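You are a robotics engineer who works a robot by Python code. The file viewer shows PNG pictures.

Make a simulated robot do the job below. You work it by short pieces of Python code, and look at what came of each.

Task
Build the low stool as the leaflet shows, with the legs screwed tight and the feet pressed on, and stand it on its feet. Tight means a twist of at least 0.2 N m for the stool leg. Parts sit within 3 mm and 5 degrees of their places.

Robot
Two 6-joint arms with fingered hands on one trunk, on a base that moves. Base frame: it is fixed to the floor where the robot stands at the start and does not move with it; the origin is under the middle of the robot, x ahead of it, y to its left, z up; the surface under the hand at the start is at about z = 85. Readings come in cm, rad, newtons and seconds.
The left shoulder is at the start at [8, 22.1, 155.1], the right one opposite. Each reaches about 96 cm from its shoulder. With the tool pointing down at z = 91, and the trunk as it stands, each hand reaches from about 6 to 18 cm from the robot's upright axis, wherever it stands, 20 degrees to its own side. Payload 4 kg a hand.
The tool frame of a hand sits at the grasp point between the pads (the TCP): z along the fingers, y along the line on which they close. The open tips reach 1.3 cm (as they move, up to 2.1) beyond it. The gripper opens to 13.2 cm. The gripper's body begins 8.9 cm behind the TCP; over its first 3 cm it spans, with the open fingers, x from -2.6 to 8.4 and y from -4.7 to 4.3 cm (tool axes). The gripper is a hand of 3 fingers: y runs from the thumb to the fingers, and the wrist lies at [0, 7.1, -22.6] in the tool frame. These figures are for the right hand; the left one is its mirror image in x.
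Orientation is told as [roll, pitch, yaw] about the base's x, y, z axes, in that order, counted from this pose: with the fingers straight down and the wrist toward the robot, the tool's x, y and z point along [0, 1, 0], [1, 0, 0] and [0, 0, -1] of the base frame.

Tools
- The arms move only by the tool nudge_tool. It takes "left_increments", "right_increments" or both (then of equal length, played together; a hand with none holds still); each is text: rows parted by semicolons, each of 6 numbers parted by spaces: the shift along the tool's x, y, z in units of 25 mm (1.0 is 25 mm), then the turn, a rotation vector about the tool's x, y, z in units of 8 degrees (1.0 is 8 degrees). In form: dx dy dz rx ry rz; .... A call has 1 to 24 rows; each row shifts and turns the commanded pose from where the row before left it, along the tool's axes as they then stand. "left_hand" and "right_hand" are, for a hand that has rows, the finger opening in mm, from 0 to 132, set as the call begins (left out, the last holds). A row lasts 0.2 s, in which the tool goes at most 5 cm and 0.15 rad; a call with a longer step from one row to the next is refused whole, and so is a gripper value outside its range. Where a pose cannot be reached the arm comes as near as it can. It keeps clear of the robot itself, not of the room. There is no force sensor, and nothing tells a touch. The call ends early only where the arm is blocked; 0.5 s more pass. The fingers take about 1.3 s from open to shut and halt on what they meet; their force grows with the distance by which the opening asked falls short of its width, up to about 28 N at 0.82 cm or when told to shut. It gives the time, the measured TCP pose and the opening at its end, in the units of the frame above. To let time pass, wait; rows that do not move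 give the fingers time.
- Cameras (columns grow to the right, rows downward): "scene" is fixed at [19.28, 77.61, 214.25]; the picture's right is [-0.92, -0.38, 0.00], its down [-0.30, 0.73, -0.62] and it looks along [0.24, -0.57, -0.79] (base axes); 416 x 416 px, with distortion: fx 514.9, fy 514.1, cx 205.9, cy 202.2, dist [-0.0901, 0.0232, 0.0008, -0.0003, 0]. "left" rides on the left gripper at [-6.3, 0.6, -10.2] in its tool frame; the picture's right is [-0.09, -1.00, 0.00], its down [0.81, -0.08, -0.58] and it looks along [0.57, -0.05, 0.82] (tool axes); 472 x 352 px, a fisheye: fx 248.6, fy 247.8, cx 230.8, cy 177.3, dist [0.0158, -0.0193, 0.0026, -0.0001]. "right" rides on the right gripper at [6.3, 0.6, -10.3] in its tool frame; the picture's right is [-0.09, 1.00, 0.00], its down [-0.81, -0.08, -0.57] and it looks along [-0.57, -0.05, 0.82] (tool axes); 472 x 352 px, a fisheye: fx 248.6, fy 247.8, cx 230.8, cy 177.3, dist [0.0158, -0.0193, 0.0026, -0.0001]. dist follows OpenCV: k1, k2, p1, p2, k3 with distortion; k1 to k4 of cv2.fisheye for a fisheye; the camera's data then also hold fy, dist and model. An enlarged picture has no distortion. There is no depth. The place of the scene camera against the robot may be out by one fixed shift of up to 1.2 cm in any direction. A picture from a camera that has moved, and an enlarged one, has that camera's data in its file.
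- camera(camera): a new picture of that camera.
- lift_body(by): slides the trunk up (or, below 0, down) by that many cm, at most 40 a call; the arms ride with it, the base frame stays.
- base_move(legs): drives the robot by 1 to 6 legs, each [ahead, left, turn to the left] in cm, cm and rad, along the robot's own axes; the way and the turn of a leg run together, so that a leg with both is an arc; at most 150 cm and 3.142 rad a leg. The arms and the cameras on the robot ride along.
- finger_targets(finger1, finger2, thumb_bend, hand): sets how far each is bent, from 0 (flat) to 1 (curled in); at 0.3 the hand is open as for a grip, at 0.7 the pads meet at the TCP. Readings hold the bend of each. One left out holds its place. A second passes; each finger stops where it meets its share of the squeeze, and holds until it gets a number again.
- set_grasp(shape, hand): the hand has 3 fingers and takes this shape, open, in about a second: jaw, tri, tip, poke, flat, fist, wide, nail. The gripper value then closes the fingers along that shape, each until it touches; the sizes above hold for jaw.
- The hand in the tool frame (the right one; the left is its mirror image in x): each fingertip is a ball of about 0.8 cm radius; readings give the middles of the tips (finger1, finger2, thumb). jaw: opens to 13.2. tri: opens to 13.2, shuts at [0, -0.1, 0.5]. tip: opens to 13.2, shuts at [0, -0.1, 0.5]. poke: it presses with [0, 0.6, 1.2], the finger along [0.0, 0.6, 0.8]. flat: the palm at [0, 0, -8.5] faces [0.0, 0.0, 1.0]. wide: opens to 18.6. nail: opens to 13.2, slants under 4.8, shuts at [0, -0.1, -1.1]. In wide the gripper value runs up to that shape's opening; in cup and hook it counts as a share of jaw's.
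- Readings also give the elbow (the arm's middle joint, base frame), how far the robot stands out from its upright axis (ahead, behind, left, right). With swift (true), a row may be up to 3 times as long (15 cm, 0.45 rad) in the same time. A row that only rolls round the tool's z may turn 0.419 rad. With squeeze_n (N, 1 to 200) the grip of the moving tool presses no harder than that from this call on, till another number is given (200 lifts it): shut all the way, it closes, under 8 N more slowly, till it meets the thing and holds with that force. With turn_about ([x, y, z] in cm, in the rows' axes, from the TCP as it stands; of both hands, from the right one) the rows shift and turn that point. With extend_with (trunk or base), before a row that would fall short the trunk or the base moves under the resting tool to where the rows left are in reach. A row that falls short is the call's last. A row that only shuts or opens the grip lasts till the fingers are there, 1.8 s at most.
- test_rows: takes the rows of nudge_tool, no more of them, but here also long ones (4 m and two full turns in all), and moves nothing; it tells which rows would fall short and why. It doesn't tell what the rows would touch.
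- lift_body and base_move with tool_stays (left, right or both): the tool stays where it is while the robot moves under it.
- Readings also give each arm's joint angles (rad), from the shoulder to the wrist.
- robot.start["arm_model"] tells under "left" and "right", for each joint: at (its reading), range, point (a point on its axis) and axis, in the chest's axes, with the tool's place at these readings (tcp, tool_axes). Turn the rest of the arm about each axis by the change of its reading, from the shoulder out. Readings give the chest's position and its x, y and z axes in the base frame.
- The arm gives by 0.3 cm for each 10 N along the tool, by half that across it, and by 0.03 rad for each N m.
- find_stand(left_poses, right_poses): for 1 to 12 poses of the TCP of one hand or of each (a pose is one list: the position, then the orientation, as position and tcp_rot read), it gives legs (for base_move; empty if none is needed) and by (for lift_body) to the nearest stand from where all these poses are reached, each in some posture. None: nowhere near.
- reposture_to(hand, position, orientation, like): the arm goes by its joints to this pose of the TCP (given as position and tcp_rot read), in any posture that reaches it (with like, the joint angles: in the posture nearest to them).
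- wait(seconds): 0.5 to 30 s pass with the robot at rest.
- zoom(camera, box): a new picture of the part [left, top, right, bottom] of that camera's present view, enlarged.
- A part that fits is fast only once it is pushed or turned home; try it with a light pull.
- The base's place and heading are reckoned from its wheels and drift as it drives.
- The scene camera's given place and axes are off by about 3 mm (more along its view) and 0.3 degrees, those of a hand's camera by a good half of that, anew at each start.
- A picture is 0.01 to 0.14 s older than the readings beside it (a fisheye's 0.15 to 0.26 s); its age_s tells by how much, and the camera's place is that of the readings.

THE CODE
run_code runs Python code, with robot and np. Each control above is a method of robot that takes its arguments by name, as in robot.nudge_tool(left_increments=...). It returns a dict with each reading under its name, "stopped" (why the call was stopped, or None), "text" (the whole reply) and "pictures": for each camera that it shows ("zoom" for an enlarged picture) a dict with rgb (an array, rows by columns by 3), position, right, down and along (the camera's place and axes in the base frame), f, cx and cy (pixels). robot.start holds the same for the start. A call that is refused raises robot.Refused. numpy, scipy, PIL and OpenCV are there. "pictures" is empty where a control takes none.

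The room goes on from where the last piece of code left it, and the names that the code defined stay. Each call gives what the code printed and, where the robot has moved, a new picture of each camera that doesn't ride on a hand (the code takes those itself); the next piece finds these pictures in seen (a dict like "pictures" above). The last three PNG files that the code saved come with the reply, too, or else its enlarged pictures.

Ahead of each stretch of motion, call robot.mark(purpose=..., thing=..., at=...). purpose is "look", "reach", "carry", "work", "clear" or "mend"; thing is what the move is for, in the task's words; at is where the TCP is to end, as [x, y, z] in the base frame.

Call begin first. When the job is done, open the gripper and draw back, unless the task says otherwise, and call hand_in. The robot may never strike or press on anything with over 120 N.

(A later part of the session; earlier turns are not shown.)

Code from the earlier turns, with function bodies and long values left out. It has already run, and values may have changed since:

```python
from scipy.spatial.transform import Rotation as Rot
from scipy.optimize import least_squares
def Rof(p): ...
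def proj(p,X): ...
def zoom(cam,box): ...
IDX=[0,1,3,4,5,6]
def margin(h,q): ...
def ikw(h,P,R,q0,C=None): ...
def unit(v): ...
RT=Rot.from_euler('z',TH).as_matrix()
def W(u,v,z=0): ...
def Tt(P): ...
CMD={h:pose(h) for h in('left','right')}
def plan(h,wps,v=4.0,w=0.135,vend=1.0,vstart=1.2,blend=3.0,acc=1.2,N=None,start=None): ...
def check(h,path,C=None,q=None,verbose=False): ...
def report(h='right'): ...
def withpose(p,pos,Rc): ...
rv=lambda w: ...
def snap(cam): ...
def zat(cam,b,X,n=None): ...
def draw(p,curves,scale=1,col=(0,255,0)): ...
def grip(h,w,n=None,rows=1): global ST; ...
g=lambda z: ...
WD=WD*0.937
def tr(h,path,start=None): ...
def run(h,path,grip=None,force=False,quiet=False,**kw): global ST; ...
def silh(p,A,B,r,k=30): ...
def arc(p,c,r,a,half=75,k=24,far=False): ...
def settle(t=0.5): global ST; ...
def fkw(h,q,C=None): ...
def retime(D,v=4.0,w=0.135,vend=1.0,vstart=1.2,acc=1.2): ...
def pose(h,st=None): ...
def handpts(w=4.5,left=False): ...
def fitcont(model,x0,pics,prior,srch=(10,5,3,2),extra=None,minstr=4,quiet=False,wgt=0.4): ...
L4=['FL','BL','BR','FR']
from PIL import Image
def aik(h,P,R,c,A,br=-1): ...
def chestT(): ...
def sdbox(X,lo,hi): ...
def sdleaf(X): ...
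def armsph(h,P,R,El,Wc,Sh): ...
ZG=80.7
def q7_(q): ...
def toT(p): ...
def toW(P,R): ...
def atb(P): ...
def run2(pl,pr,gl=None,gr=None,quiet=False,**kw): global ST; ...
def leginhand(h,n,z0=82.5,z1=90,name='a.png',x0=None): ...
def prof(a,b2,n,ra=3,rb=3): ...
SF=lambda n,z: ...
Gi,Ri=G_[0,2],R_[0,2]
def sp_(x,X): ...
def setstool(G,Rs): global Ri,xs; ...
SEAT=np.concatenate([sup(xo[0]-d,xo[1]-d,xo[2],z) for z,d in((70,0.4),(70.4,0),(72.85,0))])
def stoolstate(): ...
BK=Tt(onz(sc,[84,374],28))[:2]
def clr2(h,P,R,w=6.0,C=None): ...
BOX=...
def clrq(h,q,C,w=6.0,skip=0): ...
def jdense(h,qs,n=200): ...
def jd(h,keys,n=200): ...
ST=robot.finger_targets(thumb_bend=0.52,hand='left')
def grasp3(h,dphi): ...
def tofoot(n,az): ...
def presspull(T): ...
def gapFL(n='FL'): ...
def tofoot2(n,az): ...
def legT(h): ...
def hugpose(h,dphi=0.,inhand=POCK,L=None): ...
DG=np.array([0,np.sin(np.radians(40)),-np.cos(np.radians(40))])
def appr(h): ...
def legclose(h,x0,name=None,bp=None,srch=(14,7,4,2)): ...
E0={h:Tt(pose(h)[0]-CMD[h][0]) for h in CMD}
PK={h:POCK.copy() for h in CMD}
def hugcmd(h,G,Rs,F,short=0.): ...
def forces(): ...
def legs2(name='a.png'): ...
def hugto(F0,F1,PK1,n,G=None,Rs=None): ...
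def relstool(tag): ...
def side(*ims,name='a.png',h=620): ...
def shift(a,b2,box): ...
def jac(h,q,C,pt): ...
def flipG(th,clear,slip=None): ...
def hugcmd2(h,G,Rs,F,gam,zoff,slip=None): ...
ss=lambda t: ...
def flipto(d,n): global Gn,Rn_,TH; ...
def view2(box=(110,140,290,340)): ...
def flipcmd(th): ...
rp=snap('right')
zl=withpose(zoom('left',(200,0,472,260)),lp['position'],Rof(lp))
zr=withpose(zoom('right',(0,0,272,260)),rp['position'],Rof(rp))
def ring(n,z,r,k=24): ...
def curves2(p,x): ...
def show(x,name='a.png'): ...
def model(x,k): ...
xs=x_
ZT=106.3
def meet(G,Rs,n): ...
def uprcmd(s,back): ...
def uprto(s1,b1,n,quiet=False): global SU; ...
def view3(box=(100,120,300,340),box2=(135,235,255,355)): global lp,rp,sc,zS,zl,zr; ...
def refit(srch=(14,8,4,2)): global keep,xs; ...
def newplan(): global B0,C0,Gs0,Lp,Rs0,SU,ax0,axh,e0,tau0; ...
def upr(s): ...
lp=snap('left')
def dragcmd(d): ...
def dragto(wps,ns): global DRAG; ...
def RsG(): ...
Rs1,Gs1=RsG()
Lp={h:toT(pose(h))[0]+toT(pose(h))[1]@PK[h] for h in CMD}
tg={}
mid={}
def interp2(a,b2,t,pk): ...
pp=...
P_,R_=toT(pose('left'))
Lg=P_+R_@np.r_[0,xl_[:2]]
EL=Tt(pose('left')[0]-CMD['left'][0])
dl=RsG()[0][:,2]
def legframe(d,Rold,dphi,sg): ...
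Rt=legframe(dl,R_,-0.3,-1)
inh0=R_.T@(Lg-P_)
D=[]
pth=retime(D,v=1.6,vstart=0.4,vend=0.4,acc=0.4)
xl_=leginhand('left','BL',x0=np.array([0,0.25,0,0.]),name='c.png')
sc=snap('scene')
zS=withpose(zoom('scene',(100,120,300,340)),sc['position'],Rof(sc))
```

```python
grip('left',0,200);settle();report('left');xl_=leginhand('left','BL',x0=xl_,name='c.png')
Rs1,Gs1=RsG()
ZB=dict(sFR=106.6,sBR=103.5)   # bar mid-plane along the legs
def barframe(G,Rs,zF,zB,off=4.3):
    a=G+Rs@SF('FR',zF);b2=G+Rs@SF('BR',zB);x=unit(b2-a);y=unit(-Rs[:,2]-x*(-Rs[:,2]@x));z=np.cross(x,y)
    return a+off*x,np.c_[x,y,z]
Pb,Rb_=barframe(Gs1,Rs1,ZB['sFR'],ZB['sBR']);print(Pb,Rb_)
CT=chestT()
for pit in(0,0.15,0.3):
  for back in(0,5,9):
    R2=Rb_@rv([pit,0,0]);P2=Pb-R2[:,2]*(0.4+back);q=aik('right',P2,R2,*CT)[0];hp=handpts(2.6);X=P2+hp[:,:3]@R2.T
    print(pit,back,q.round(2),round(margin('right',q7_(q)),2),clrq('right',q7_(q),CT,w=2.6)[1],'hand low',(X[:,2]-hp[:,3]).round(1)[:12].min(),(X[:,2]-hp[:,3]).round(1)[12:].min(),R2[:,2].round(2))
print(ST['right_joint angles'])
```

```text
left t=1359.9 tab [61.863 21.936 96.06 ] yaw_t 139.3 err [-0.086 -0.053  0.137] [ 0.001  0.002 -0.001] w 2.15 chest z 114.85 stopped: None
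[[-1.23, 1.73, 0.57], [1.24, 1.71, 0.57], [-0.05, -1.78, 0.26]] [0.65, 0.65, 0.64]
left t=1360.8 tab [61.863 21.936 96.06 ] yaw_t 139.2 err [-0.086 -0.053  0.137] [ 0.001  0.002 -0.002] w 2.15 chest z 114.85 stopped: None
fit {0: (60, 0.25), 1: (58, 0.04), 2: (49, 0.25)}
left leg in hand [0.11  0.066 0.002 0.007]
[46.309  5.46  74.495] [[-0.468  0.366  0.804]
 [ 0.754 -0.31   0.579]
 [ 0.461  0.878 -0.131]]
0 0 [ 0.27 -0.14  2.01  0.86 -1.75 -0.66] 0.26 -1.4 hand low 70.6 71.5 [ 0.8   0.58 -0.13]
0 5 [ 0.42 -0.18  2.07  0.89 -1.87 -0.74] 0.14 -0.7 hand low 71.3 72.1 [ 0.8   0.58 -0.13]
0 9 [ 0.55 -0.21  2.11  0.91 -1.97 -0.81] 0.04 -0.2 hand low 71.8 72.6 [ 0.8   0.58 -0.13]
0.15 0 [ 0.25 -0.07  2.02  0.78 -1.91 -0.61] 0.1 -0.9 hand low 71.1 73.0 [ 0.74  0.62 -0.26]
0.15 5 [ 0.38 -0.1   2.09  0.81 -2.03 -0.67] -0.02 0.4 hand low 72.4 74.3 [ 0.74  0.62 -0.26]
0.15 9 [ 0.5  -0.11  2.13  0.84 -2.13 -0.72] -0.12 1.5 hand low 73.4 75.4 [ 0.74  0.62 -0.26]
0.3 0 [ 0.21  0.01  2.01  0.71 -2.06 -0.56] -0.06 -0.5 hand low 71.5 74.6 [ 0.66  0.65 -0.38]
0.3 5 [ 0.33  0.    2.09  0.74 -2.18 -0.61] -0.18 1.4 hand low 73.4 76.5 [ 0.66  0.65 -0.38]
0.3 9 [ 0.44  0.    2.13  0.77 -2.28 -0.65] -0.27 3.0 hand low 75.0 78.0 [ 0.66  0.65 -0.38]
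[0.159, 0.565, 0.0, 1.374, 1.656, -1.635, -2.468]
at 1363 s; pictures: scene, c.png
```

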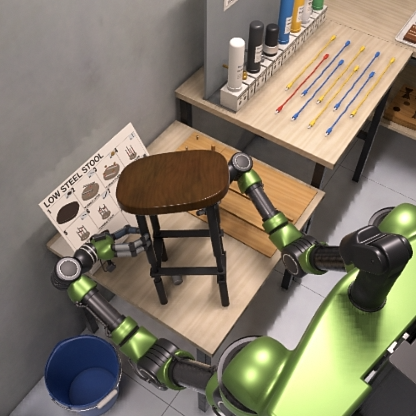

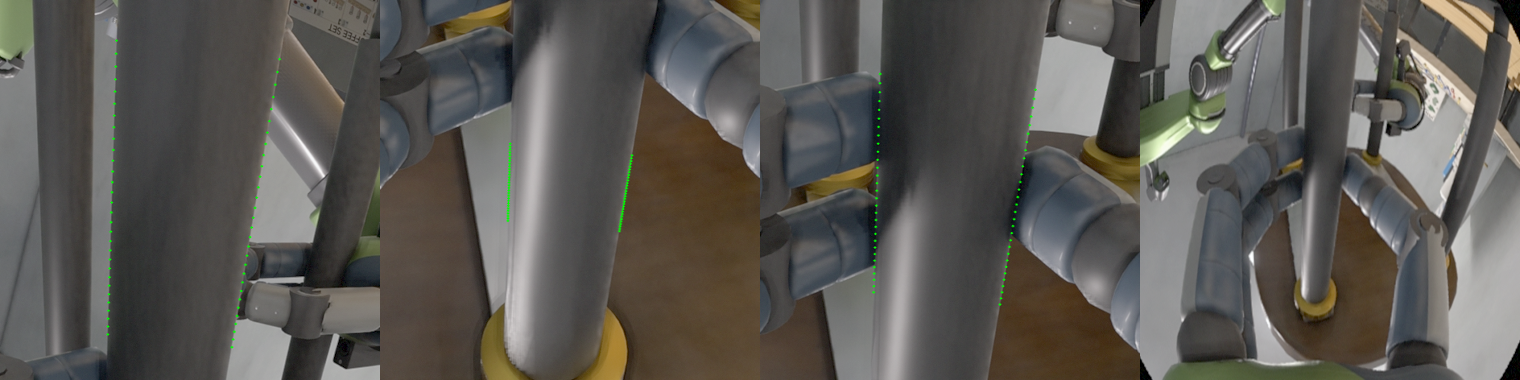

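```python
pFL=np.array([63.7,13.2,70.]);pBR=np.array([38.6,15.3,70.]);axr=unit(pBR-pFL)
Q=rv(axr*0.078);print('top moves',Q@(Gs1-pFL)+pFL-Gs1)
Pl,Rl=toT(CMD['left'])
pth=[toW(pFL+rv(axr*a)@(Pl-pFL),rv(axr*a)@Rl) for a in prof(0,0.078,6,2,2)]
assert (Q@(Gs1-pFL)+pFL-Gs1)[1]>0
robot.mark(purpose='mend',thing='stool (roll it off the right hand)',at=atb(pth[-1][0]))
run('left',pth);settle();report('left');report('right')
setstool(pFL+Q@(Gs1-pFL),Q@Rs1)
def refit2(srch=(14,8,4,2),useR=True,box=(100,120,300,340)):
    global xs,sc,zS,lp,rp,zl,zr
    sc=snap('scene');zS=withpose(zoom('scene',box),sc['position'],Rof(sc));lp=snap('left');rp=snap('right')
    zl=withpose(zoom('left',(130,0,430,300)),lp['position'],Rof(lp))
    uv=proj(zS,sp_(xs,SEAT[:120]));keep=np.where(uv[:,1]<uv[:,1].mean()+8)[0]
    def model(x,k):
        S=lambda n,z:sp_(x,SF(n,z))[0]
        if k==0: return silh(zS,S('BR',82),S('BR',92.5),1.24,30)+silh(zS,S('BL',87.5),S('BL',92.5),1.24,14)+[sp_(x,SEAT[:120])[keep]]
        return silh(zl,S('BL',75.5),S('BL',80),1.24,12)+silh(zl,S('BL',86),S('BL',90.5),1.24,20)+silh(zl,S('FL',79),S('FL',92),1.24,24)+silh(zl,S('FR',86),S('FR',92.5),1.24,12)+[arc(zl,S('BL',74.3)-(S('BL',75.3)-S('BL',74.3))*WD[3],WD[2],unit(S('BL',80)-S('BL',75)),60,12)]
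    xs=fitcont(model,xs,[zS,zl],np.array([1,1,1,.05,.05,.05]),srch=srch,minstr=3);stoolstate()
    Rs,G=RsG();print([(n,meet(G,Rs,n)[0][:2].round(1),round(meet(G,Rs,n)[1],1)) for n in L4])
    side(draw(dict(zS,rgb=g(zS)),curves2(zS,xs),2.0),draw(dict(zl,rgb=g(zl)),curves2(zl,xs),2.0),name='a.png',h=820)
refit2();side(g(zoom('scene',(195,225,260,315))),g(zoom('scene',(145,240,215,325))),name='c.png',h=800)
```

```text
top moves [0.183 2.186 0.211]
left t=1365.6 tab [61.983 23.821 95.37 ] yaw_t 138.2 err [-0.132 -0.156  0.197] [-0.     0.004 -0.001] w 2.15 chest z 114.85 stopped: None
left t=1366.5 tab [61.983 23.821 95.37 ] yaw_t 138.2 err [-0.132 -0.156  0.197] [-0.001  0.002 -0.001] w 2.15 chest z 114.85 stopped: None
right t=1366.5 tab [52.895  6.974 97.74 ] yaw_t -155.9 err [-0.233 -0.115  0.028] [-0.003  0.002 -0.002] w 0.0 chest z 114.85 stopped: None
fit {0: (152, 0.31), 1: (145, 0.3)}
G [59.06  12.022 98.283] elev -73.4 az 163.1 lowest [ 76.387   9.116 101.289] g in stool [-0.219  0.183  0.958]
left   leg in tool at x=0 [0.    0.091 0.071] dir [-1.     0.005 -0.005] height 83.7
right   leg in tool at x=0 [ 0.     0.481 -6.744] dir [ 0.999  0.021 -0.038] height 82.8
[('FL', array([63.6, 13.4]), np.float64(0.4)), ('BL', array([54.6, 26. ]), np.float64(3.9)), ('BR', array([38.5, 15.5]), np.float64(7.4)), ('FR', array([47.4,  2.9]), np.float64(3.9))]
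at 1372 s; pictures: scene, a.png, c.png
```

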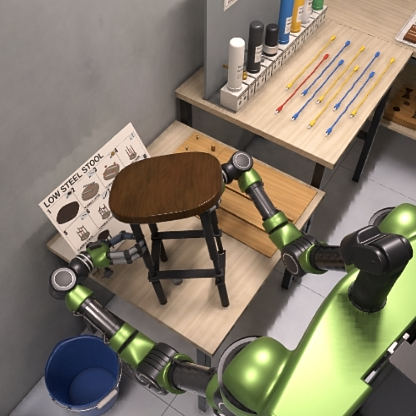

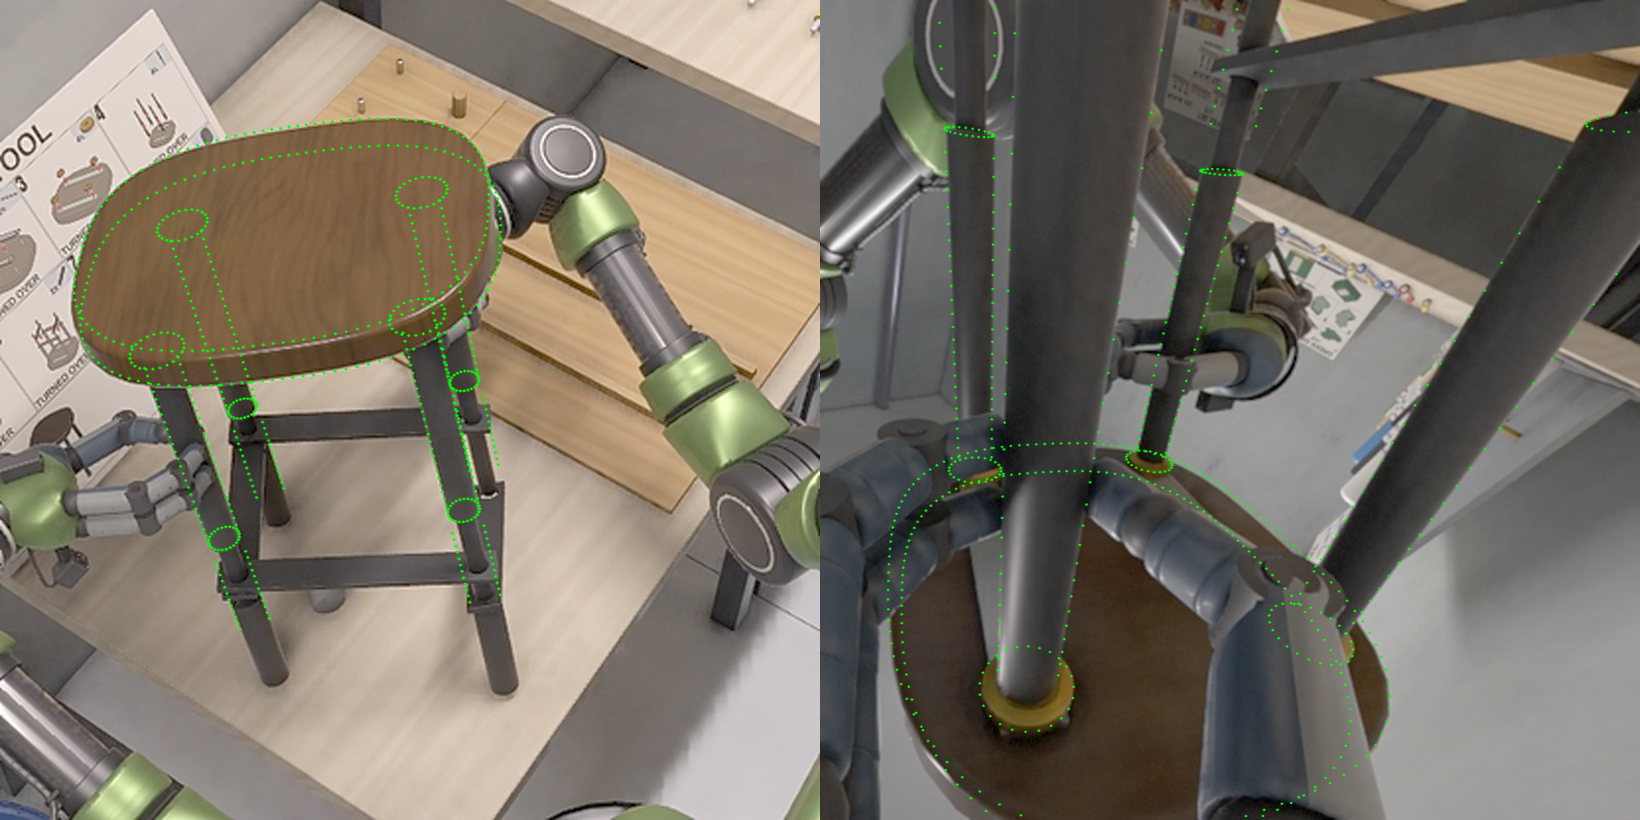

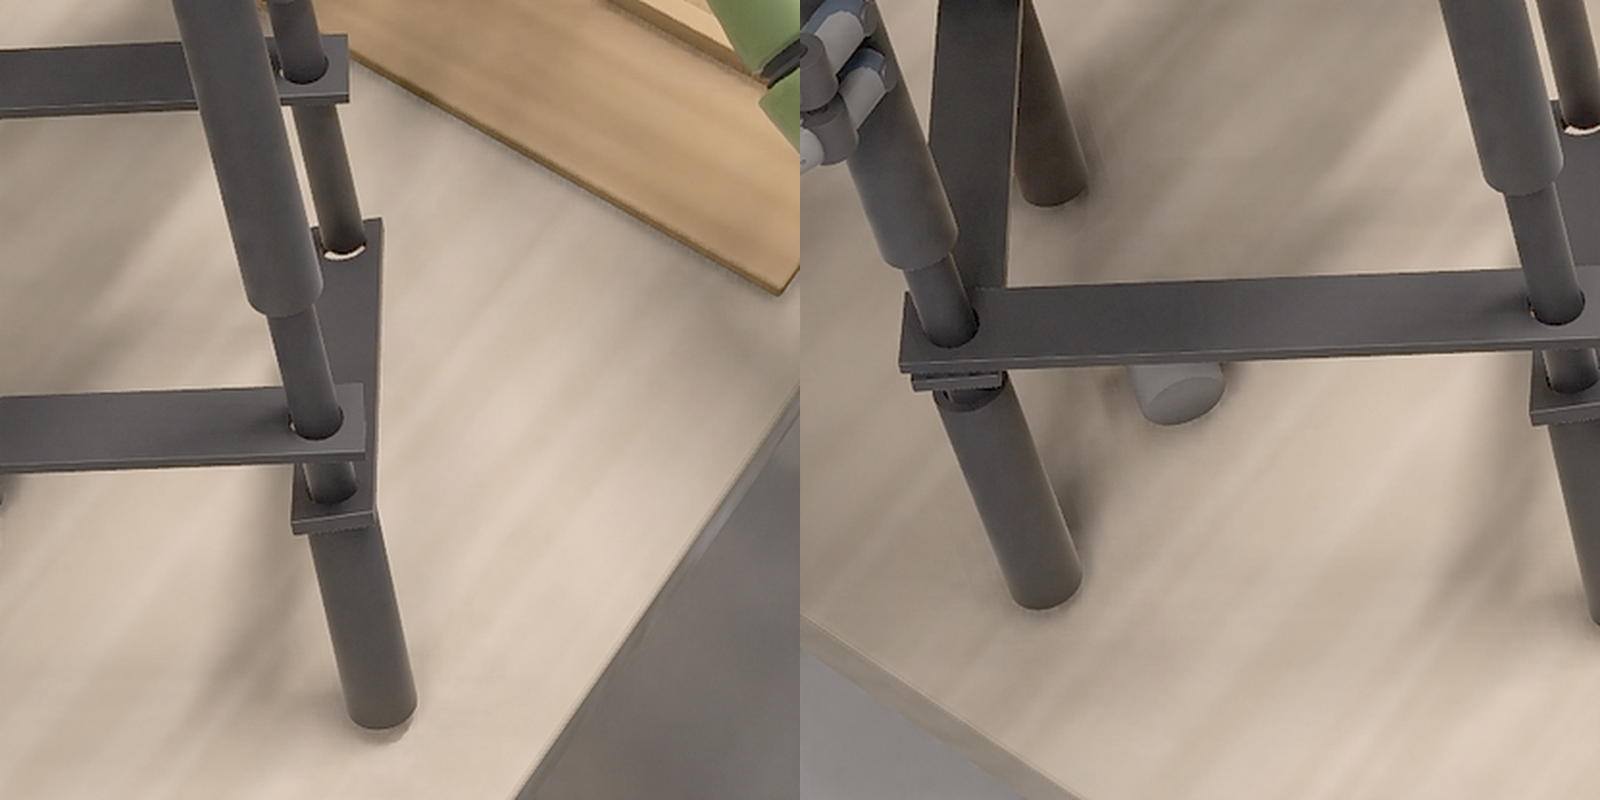

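```python
def sdseg(X,a,b2):
    e=b2-a;t=np.clip((X-a)@e/(e@e),0,1);return np.linalg.norm(X-a-t[...,None]*e,axis=-1)
def sdbar(X,a,b2,up):
    x=unit(b2-a);y=unit(up-x*(up@x));z=np.cross(x,y);Y=(X-(a+b2)/2)@np.c_[x,y,z];Lh=np.linalg.norm(b2-a)/2+1.6
    return sdbox(Y,[-Lh,-0.3,-1.38],[Lh,0.3,1.38])
BZ={('FL','FR'):(95.8,97.8),('BL','BR'):(98.0,100.2),('FL','BL'):(96.4,98.6),('FR','BR'):(106.6,103.5)};SLV={'FL':True,'BL':True,'BR':True,'FR':False}
def sdcur(X,G=None,Rs=None,skip=()):
    if G is None: Rs,G=RsG()
    S=lambda n,z:G+Rs@SF(n,z);Y=(X-G)@Rs;z=Y[...,2]+ZG
    qx=np.abs(Y[...,0])-4.0;qy=np.abs(Y[...,1])-7.0
    dh=np.hypot(np.maximum(qx,0),np.maximum(qy,0))+np.minimum(np.maximum(qx,qy),0)-9.7;dz=np.abs(z-71.43)-1.43
    d=np.hypot(np.maximum(dh,0),np.maximum(dz,0))+np.minimum(np.maximum(dh,dz),0)
    for n in L4:
        if n in skip: continue
        d=np.minimum(d,sdseg(X,S(n,73),S(n,92.8))-1.25);d=np.minimum(d,sdseg(X,S(n,93),S(n,105.7))-0.8)
        if SLV[n]:
            e=meet(G,Rs,n)[1];d=np.minimum(d,sdseg(X,S(n,min(ZT+e,114)-9.0),S(n,min(ZT+e,114)))-1.3)
    for (a,b2),(za,zb) in BZ.items():
        if (a,b2) not in skip: d=np.minimum(d,sdbar(X,S(a,za),S(b2,zb),-Rs[:,2]))
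    return d
BOX3=[([32.2,-42.3,66],[101,31,70.0]),([33.5,-41,66],[92,-6.7,72.0])]+BOX[1:]
def sdenv3(X):
    d=np.minimum(sdleaf(X),X[...,2])
    for lo,hi in BOX3:d=np.minimum(d,sdbox(X,lo,hi))
    return np.minimum(d,np.hypot(np.maximum(np.hypot(X[...,0]-BK[0],X[...,1]-BK[1])-16,0),np.maximum(X[...,2]-30,0)))
def armpts(h,P,R,C,w):
    q,El,Wc,Sh,ex=aik(h,P,R,*C);X,r=armsph(h,P,R,El,Wc,Sh);hp=handpts(w,h=='left')[:-2]
    return np.r_[P+hp[:,:3]@R.T,X[7:]],np.r_[hp[:,3],r[7:]],q,ex
def clr3(h,P,R,w=5.0,C=None,**k):
    X,r,q,ex=armpts(h,P,R,C or chestT(),w);return round(float((sdcur(X,**k)-r).min()),1),round(float((sdenv3(X)-r).min()),1),round(float(margin(h,q7_(q))-ex),2)
Rs1,Gs1=RsG();Pb,Rb_=barframe(Gs1,Rs1,106.6,103.5);print(Pb,Rb_)
c_,A_=chestT()
for dz in(0,6):
  for yaw in(0,0.25,0.45):
    for pit in(0,0.12):
        R2=Rb_@rv([0,-yaw,0])@rv([pit,0,0]);print(dz,yaw,pit,R2[:,2].round(2),[clr3('right',Pb-R2[:,2]*(0.4+back),R2,2.0,(c_+[0,0,dz],A_)) for back in(0,4,8)])
```

```text
[46.372  6.008 75.261] [[-0.465  0.375  0.802]
 [ 0.784 -0.247  0.569]
 [ 0.411  0.894 -0.179]]
0 0 0 [ 0.8   0.57 -0.18] [(0.6, 1.8, 0.24), (2.1, 2.5, 0.15), (5.8, 3.3, 0.05)]
0 0 0.12 [ 0.75  0.59 -0.28] [(0.6, 2.1, 0.11), (2.1, 3.3, 0.02), (5.9, 4.4, -0.08)]
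0 0.25 0 [ 0.89  0.36 -0.28] [(0.6, 2.0, 0.35), (1.7, 3.1, 0.26), (5.3, 4.2, 0.18)]
0 0.25 0.12 [ 0.84  0.38 -0.38] [(0.6, 2.3, 0.19), (1.9, 3.9, 0.11), (5.4, 5.4, 0.02)]
0 0.45 0 [ 0.92  0.17 -0.34] [(0.6, 2.1, 0.27), (1.4, 3.5, 0.16), (4.6, 4.9, 0.06)]
0 0.45 0.12 [ 0.87  0.2  -0.44] [(0.6, 2.5, 0.23), (1.5, 4.3, 0.16), (4.7, 6.0, 0.05)]
6 0 0 [ 0.8   0.57 -0.18] [(0.6, 1.8, 0.37), (2.1, 2.5, 0.28), (5.8, 3.3, 0.18)]
6 0 0.12 [ 0.75  0.59 -0.28] [(0.6, 2.1, 0.24), (2.1, 3.3, 0.15), (5.9, 4.4, 0.05)]
6 0.25 0 [ 0.89  0.36 -0.28] [(0.6, 2.0, 0.5), (1.7, 3.1, 0.41), (5.3, 4.2, 0.33)]
6 0.25 0.12 [ 0.84  0.38 -0.38] [(0.6, 2.3, 0.35), (1.9, 3.9, 0.27), (5.4, 5.4, 0.19)]
6 0.45 0 [ 0.92  0.17 -0.34] [(0.6, 2.1, 0.42), (1.4, 3.5, 0.31), (4.6, 4.9, 0.21)]
6 0.45 0.12 [ 0.87  0.2  -0.44] [(0.6, 2.5, 0.41), (1.5, 4.3, 0.29), (4.7, 6.0, 0.19)]
at 1372 s; pictures: none, as the robot has not moved
```

```python
YB=0.25
def barpose(G,Rs,zF,zB,back=0.,dy=0.):
    Pb,Rb_=barframe(G,Rs,zF,zB);R2=Rb_@rv([0,-YB,0]);return Pb-R2[:,2]*(0.4+back)+R2[:,1]*dy,R2
CT=chestT();ER=Tt(pose('right')[0]-CMD['right'][0]);print(ER)
Pr,Rr=toT(CMD['right']);dl=Rs1[:,2];Lr=Pr+Rr@np.array([0,0.4,-6.6])
def qT(h,P,R): return q7_(aik(h,P,R,*chestT())[0])
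keys=[]
for lz,dphi,dx in((-2,0.08,0),(2.5,0.18,0),(7,0.3,0.5)):
    R2=legframe(dl,Rr,dphi,1);keys.append(qT('right',Lr-R2@[-dx,0,lz],R2));print(keys[-1],clr3('right',Lr-R2@[-dx,0,lz],R2,5.0))
qpre=qT('right',*barpose(Gs1,Rs1,106.6,103.5,7.0));qpre2=qT('right',*barpose(Gs1,Rs1,106.6,103.5,9.0,1.5))
qm=0.5*(keys[-1]+qpre2);qm[0]+=0.03;qm[5]+=0.05
q0_=ikw('right',*CMD['right'],np.array(ST['right_joint angles']))[0];print(q0_,qT('right',Pr,Rr))
D=jd('right',keys+[qm,qpre2,qpre],240)
for k in D[::10]:print(Tt(k[0]).round(1),clr3('right',*toT(k),5.0))
pth=retime(D,v=3.0,w=0.135,vstart=0.6,vend=0.6,acc=0.7);print(len(pth),tr('right',pth))
```

```text
[-0.233 -0.115  0.028]
[ 0.228  0.637  0.     1.267  1.583 -1.671 -2.521] (1.9, 8.3, 0.34)
[ 0.3    0.668  0.     1.211  1.546 -1.657 -2.552] (1.4, 9.1, 0.35)
[ 0.382  0.667  0.     1.21   1.504 -1.635 -2.563] (4.8, 9.5, 0.37)
[ 0.156  0.582  0.     1.349  1.645 -1.638 -2.481] [ 0.156  0.582  0.     1.349  1.645 -1.639 -2.481]
[53.1  7.1 97.7] (0.6, 7.8, 0.37)
[54.9  1.7 96.5] (1.3, 8.5, 0.34)
[55.7 -4.6 95.5] (3.7, 9.5, 0.36)
[55.7 -6.1 94.4] (4.9, 9.4, 0.37)
[55.5 -6.1 93.4] (4.8, 9.2, 0.37)
[55.1 -5.9 92.4] (4.6, 9.3, 0.37)
[54.5 -5.4 91.4] (4.2, 9.1, 0.36)
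[53.8 -4.8 90.5] (3.8, 8.7, 0.36)
[53.  -4.  89.7] (3.2, 8.5, 0.35)
[52.2 -3.1 88.9] (2.7, 8.8, 0.34)
[51.4 -2.3 88.1] (1.7, 8.5, 0.33)
[50.6 -1.5 87.4] (1.3, 7.7, 0.32)
[49.8 -0.8 86.6] (0.6, 7.0, 0.31)
[49.2 -0.3 85.8] (-0.1, 6.6, 0.31)
[48.4  0.2 85.1] (-0.6, 6.3, 0.29)
[47.4  0.7 84.4] (0.4, 6.1, 0.28)
[46.3  1.2 83.8] (1.6, 6.0, 0.26)
[45.1  1.7 83.3] (3.1, 6.1, 0.23)
[43.8  2.  82.7] (3.9, 6.3, 0.21)
[42.5  2.3 82.2] (4.0, 6.6, 0.19)
[41.3  2.4 81.6] (4.5, 6.3, 0.17)
[40.1  2.4 81. ] (5.3, 6.0, 0.16)
[39.2  2.4 80.2] (6.0, 5.4, 0.15)
[38.6  2.3 79.2] (6.6, 4.5, 0.14)
25 (True, 'every row is in reach')
at 1374 s; pictures: scene
```

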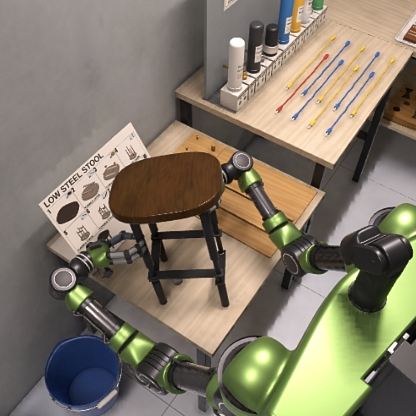

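```python
def optmid(h,qa,qb,pre,post,w=5.0,nk=2,need=3.5,needenv=3.0,mm=0.14,C=None,extra=None,**kk):
    C=C or chestT();x0=np.concatenate([(qa+(qb-qa)*(i+1)/(nk+1))[IDX] for i in range(nk)])
    def ks(x): return pre+[q7_(x[6*i:6*i+6]) for i in range(nk)]+post
    def f(x):
        Q=jdense(h,[qa]+ks(x)[len(pre):len(pre)+nk]+[qb],22)[1:-1];r=[]
        for q in Q:
            P_,R_=fkw(h,q,C);X,rr,_,ex=armpts(h,P_,R_,C,w)
            r+=[max(0,need-(sdcur(X,**kk)-rr).min()),max(0,needenv-(sdenv3(X)-rr).min()),20*max(0,mm-margin(h,q))]
            if extra: r.append(extra(P_,R_,X,rr))
        return np.r_[r,1.5*(x-x0)]
    x=least_squares(f,x0,diff_step=None,x_scale=0.1,max_nfev=25).x;return ks(x)
kk_=optmid('right',keys[-1],qpre2,keys,[qpre2,qpre])
D=jd('right',kk_,240)
print([clr3('right',*toT(k),5.0) for k in D[::10]])
pth=retime(D,v=3.4,w=0.145,vstart=0.8,vend=0.7,acc=0.9);print(len(pth),tr('right',pth))
```

```text
[(0.6, 7.8, 0.37), (1.3, 8.5, 0.34), (3.5, 9.4, 0.36), (6.0, 8.4, 0.37), (7.3, 7.1, 0.35), (7.6, 6.3, 0.32), (7.3, 5.3, 0.29), (6.6, 4.4, 0.26), (5.3, 4.7, 0.23), (4.4, 5.5, 0.22), (3.9, 5.2, 0.21), (3.5, 4.8, 0.19), (3.5, 4.6, 0.18), (3.7, 4.6, 0.18), (3.5, 4.4, 0.17), (3.5, 4.4, 0.16), (3.8, 4.4, 0.16), (3.6, 4.5, 0.16), (3.8, 4.8, 0.15), (4.3, 5.2, 0.15), (5.0, 5.4, 0.15), (5.8, 5.5, 0.15), (6.3, 5.2, 0.14), (6.6, 4.5, 0.14)]
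23 (True, 'every row is in reach')
at 1377 s; pictures: scene
```

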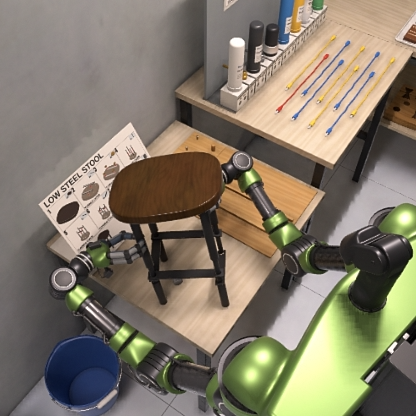

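```python
robot.mark(purpose='mend',thing='short bar (reach for its low end)',at=atb(pth[-1][0]))
grip('right',52);run('right',pth);settle();report('right');report('left')
rp=snap('right');refit2()
def barcurves(p,G,Rs,key=('FR','BR'),zz=None):
    za,zb=zz or BZ[key];a=G+Rs@SF(key[0],za);b2=G+Rs@SF(key[1],zb);x=unit(b2-a);y=unit(-Rs[:,2]-x*(-Rs[:,2]@x));z=np.cross(x,y)
    return [np.linspace(a-1.6*x+sy*0.3*y+sz*1.38*z,b2+1.6*x+sy*0.3*y+sz*1.38*z,50)@RT.T for sy,sz in((1,-1),(-1,-1),(1,1))]
Rs1,Gs1=RsG()
Image.fromarray(draw(dict(rp,rgb=g(rp)),curves2(rp,xs)+barcurves(rp,Gs1,Rs1),2.6)).save('b.png')
Image.fromarray(g(zat('right',rp,W(*(Gs1+Rs1@SF('FR',105.5))),110))).resize((900,900),Image.LANCZOS).save('c.png')
```

```text
right t=1378.8 tab [52.892  6.983 97.75 ] yaw_t -155.8 err [-0.235 -0.105  0.038] [-0.005  0.003 -0.   ] w 5.14 chest z 114.85 stopped: None
[[1.25, 3.4, 0.5], [-1.16, 3.4, 0.62], [-0.05, -3.45, 0.4]] [0.54, 0.54, 0.54]
right t=1384.0 tab [39.651  3.418 77.14 ] yaw_t -33.3 err [-0.117  0.053 -0.157] [-0.001  0.002 -0.004] w 5.14 chest z 114.87 stopped: None
right t=1384.5 tab [39.646  3.396 77.14 ] yaw_t -33.3 err [-0.122  0.031 -0.157] [-0.001  0.002 -0.004] w 5.14 chest z 114.87 stopped: None
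left t=1384.5 tab [61.976 23.85  95.39 ] yaw_t 138.1 err [-0.139 -0.127  0.217] [ 0.002  0.003 -0.003] w 2.11 chest z 114.87 stopped: None
fit {0: (152, 0.25), 1: (145, 0.25)}
G [59.051 12.    98.265] elev -73.3 az 162.4 lowest [ 76.373   9.019 101.232] g in stool [-0.222  0.182  0.958]
left   leg in tool at x=0 [0.    0.03  0.086] dir [-1.     0.006 -0.005] height 83.7
right   leg in tool at x=0 [ 0.    20.74   7.416] dir [-0.192 -0.98   0.052] height 85.6
[('FL', array([63.5, 13.5]), np.float64(0.4)), ('BL', array([54.6, 26.1]), np.float64(3.9)), ('BR', array([38.4, 15.7]), np.float64(7.4)), ('FR', array([47.3,  3.1]), np.float64(3.9))]
at 1385 s; pictures: scene, a.png, b.png, c.png
```

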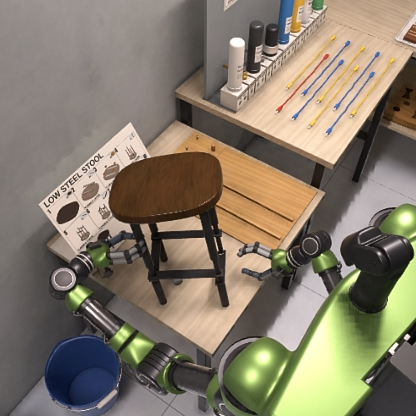

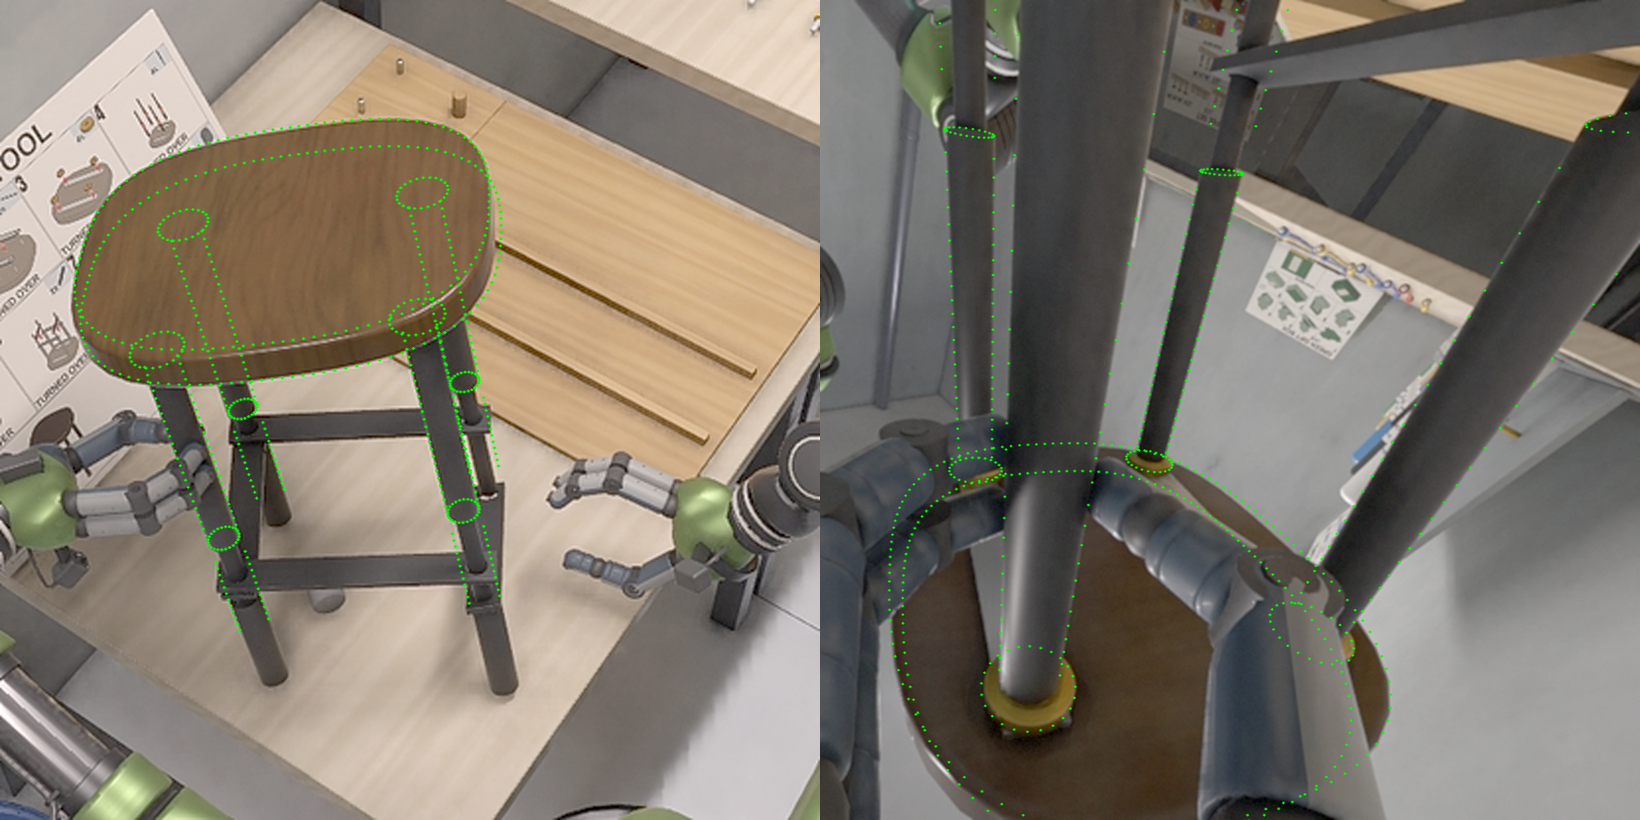

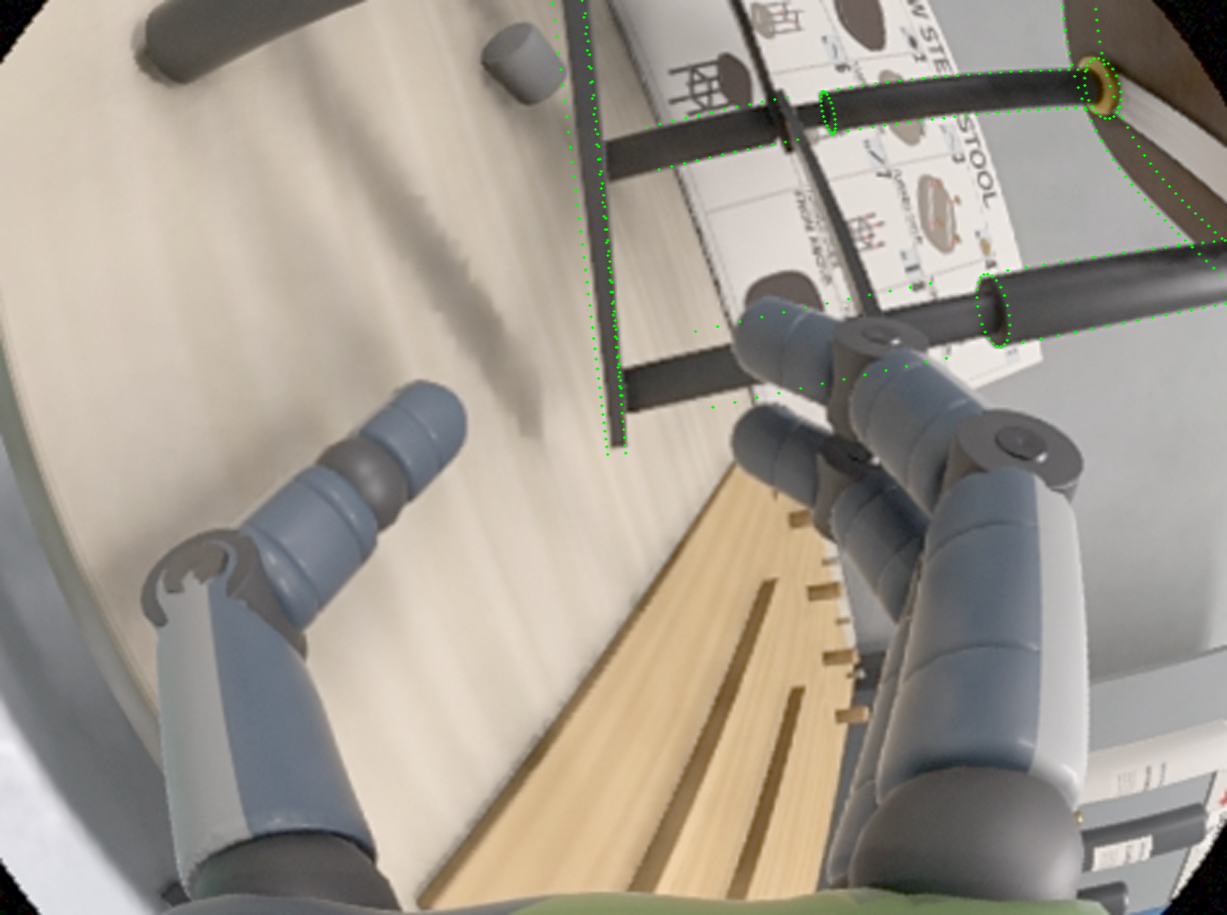

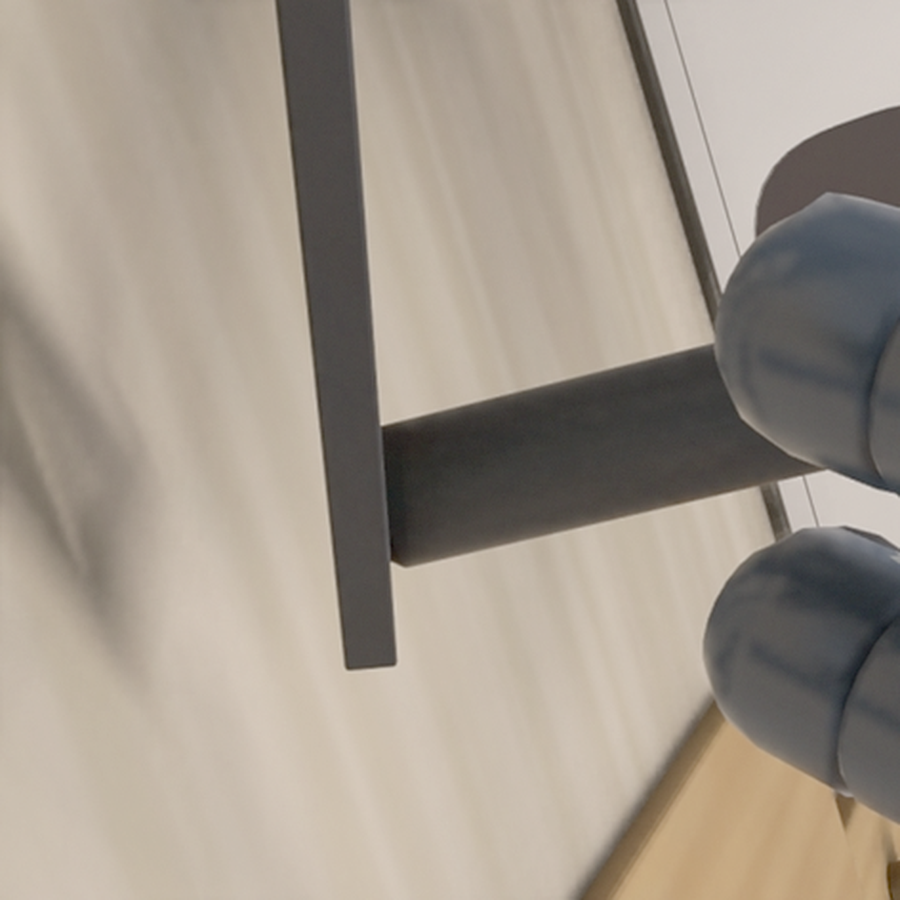

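```python
ER=Tt(pose('right')[0]-CMD['right'][0])
P2,R2=barpose(Gs1,Rs1,106.55,103.5,0.0);P1,R1=barpose(Gs1,Rs1,106.55,103.5,3.0)
pth=plan('right',[toW(P1-ER,R1),toW(P2-ER,R2)],v=1.4,vstart=0.5,vend=0.35,acc=0.4)
print(len(pth),[clr3('right',*toT(k),2.6) for k in pth])
robot.mark(purpose='mend',thing='short bar (grip its low end)',at=atb(pth[-1][0]))
run('right',pth,grip=26);settle();report('right')
rp=snap('right');Image.fromarray(draw(dict(rp,rgb=g(rp)),barcurves(rp,Gs1,Rs1,zz=(106.55,103.5)),2.6)).save('b.png')
side(g(zoom('scene',(195,225,275,315))),name='c.png',h=900)
```

```text
7 [(3.9, 3.5, 0.22), (3.0, 3.3, 0.24), (2.0, 3.0, 0.26), (1.1, 2.6, 0.29), (0.7, 2.3, 0.32), (0.7, 2.1, 0.34), (0.7, 1.9, 0.35)]
right t=1386.3 tab [45.924  5.959 75.5  ] yaw_t -33.3 err [-0.151  0.019 -0.046] [-0.002  0.002 -0.   ] w 2.62 chest z 114.87 stopped: None
right t=1386.8 tab [45.927  5.95  75.51 ] yaw_t -33.3 err [-0.149  0.009 -0.036] [-0.002  0.002 -0.   ] w 2.62 chest z 114.87 stopped: None
at 1387 s; pictures: scene, b.png, c.png
```

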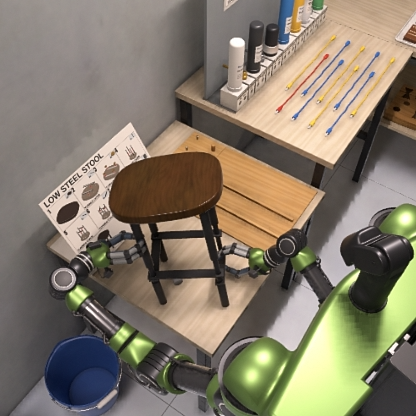

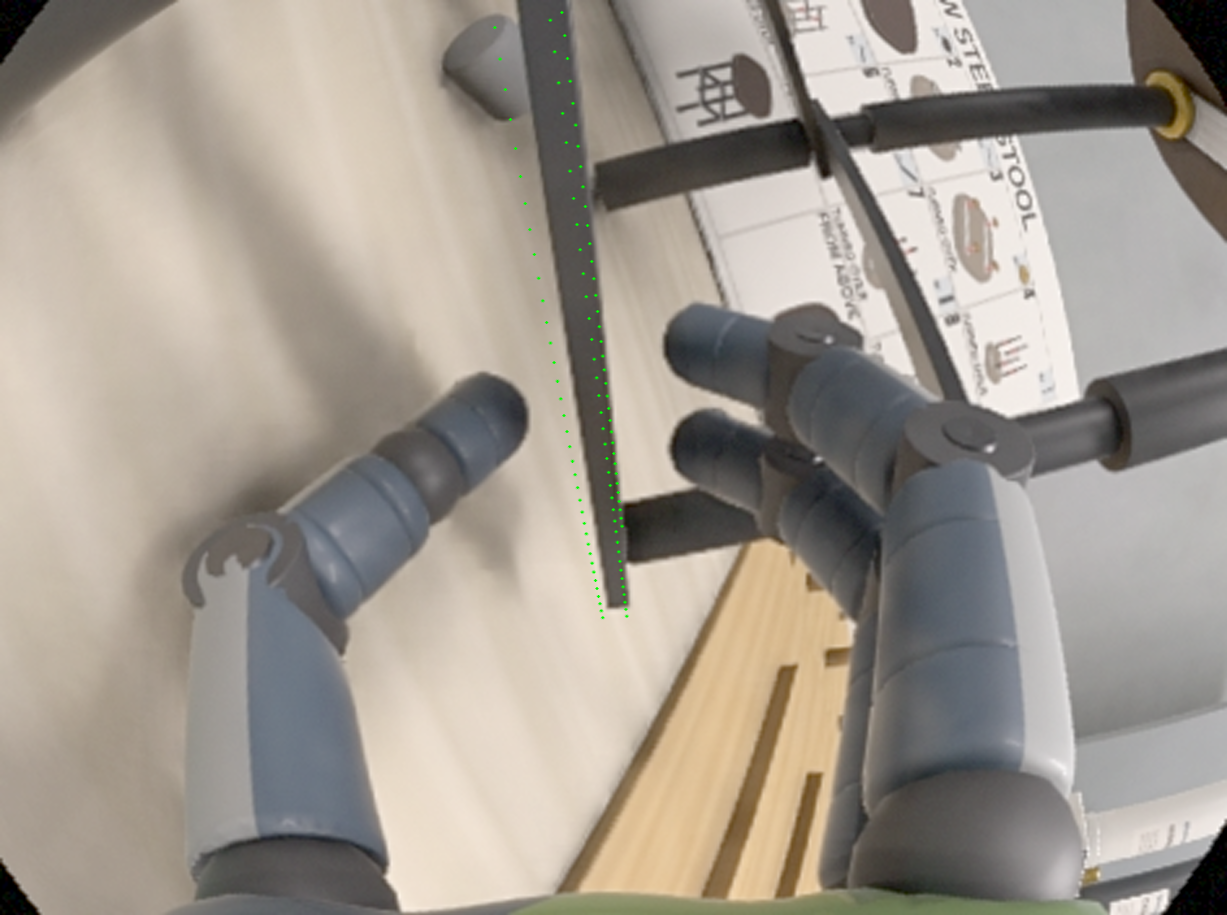

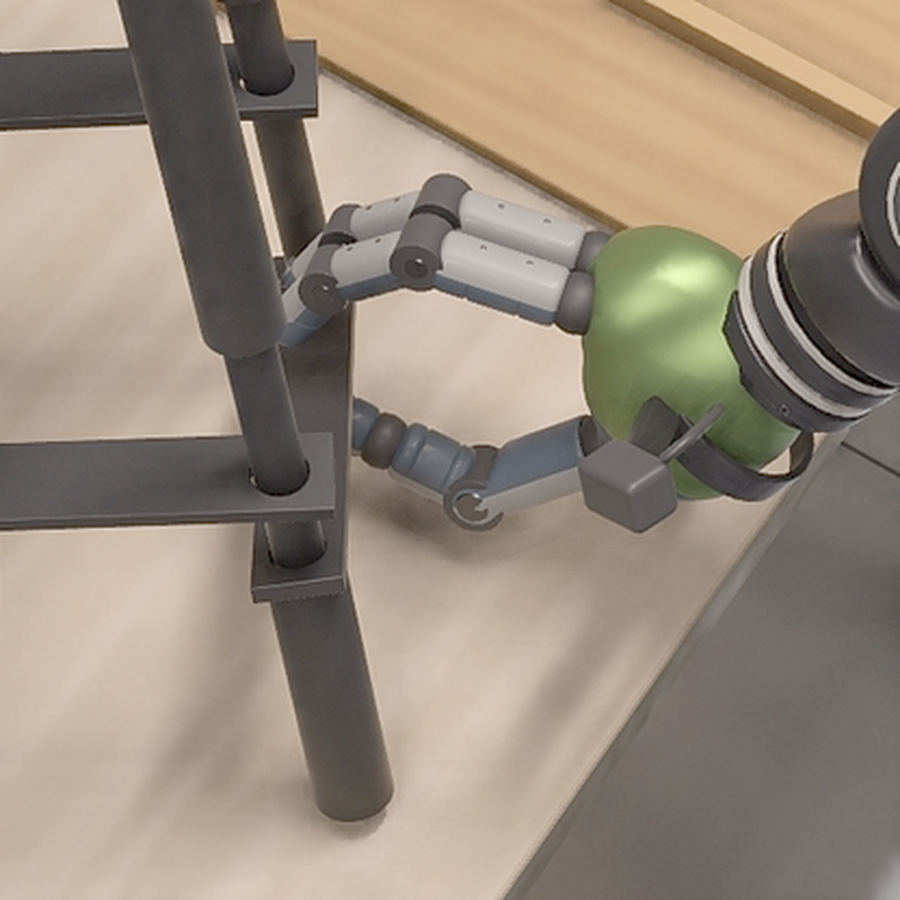

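```python
ER=Tt(pose('right')[0]-CMD['right'][0]);DYB=0.0
def barcmd(G,Rs,zF,zB,dy=0.):
    P2,R2=barpose(G,Rs,zF,zB,0.0,dy);return toW(P2-ER,R2)
run('right',[barcmd(Gs1,Rs1,106.45,103.15)],grip=0,squeeze_n=16);settle(0.8);report('right');print(ST['right_fingertips'])
robot.mark(purpose='mend',thing='short bar (slide it up the leg)',at=atb(barcmd(Gs1,Rs1,103.4,103.15)[0]))
pth=[barcmd(Gs1,Rs1,z,103.15) for z in prof(106.45,103.4,8,3,2)]
run('right',pth);settle();report('right');report('left');print(ST['right_fingertips'])
refit2()
Rs2,Gs2=RsG();Image.fromarray(draw(dict(rp,rgb=g(rp)),barcurves(rp,Gs2,Rs2,zz=(103.4,103.15)),2.6)).save('b.png')
side(g(zoom('scene',(195,225,275,315))),name='c.png',h=900)
```

```text
right t=1387.6 tab [46.065  5.891 75.51 ] yaw_t -34.0 err [-0.091 -0.045 -0.074] [-0.     0.003  0.003] w 0.89 chest z 114.87 stopped: None
right t=1388.6 tab [46.116  5.893 75.51 ] yaw_t -34.1 err [-0.04  -0.043 -0.074] [-0.001  0.003  0.002] w 0.44 chest z 114.87 stopped: None
[[1.22, 0.72, 0.43], [-1.22, 0.69, 0.55], [-0.02, -1.14, 0.3]]
right t=1390.6 tab [46.331  5.73  77.1  ] yaw_t -18.2 err [-0.368 -0.1   -0.593] [-0.004  0.015 -0.003] w 0.48 chest z 114.78 stopped: None
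right t=1391.1 tab [46.331  5.73  77.11 ] yaw_t -17.9 err [-0.368 -0.1   -0.583] [-0.006  0.017 -0.004] w 0.48 chest z 114.78 stopped: None
left t=1391.1 tab [62.552 24.312 95.22 ] yaw_t 138.5 err [0.437 0.335 0.047] [0.001 0.007 0.004] w 2.13 chest z 114.78 stopped: None
[[1.21, 0.33, 0.28], [-1.2, -0.12, 0.16], [0.0, -1.8, 0.52]]
fit {0: (152, 0.29), 1: (145, 0.27)}
G [59.955 12.393 98.299] elev -72.0 az 167.4 lowest [ 77.618  10.671 100.844] g in stool [-0.224  0.211  0.951]
left   leg in tool at x=0 [0.    0.004 0.132] dir [-1.     0.013  0.024] height 83.7
right   leg in tool at x=0 [  0.    158.898   3.819] dir [-0.027 -1.    -0.012] height -54.4
[('FL', array([63.7, 13.5]), np.float64(0.3)), ('BL', array([54.5, 26. ]), np.float64(3.9)), ('BR', array([38.3, 15.2]), np.float64(8.0)), ('FR', array([47.5,  2.8]), np.float64(4.4))]
at 1391 s; pictures: scene, a.png, b.png, c.png
```

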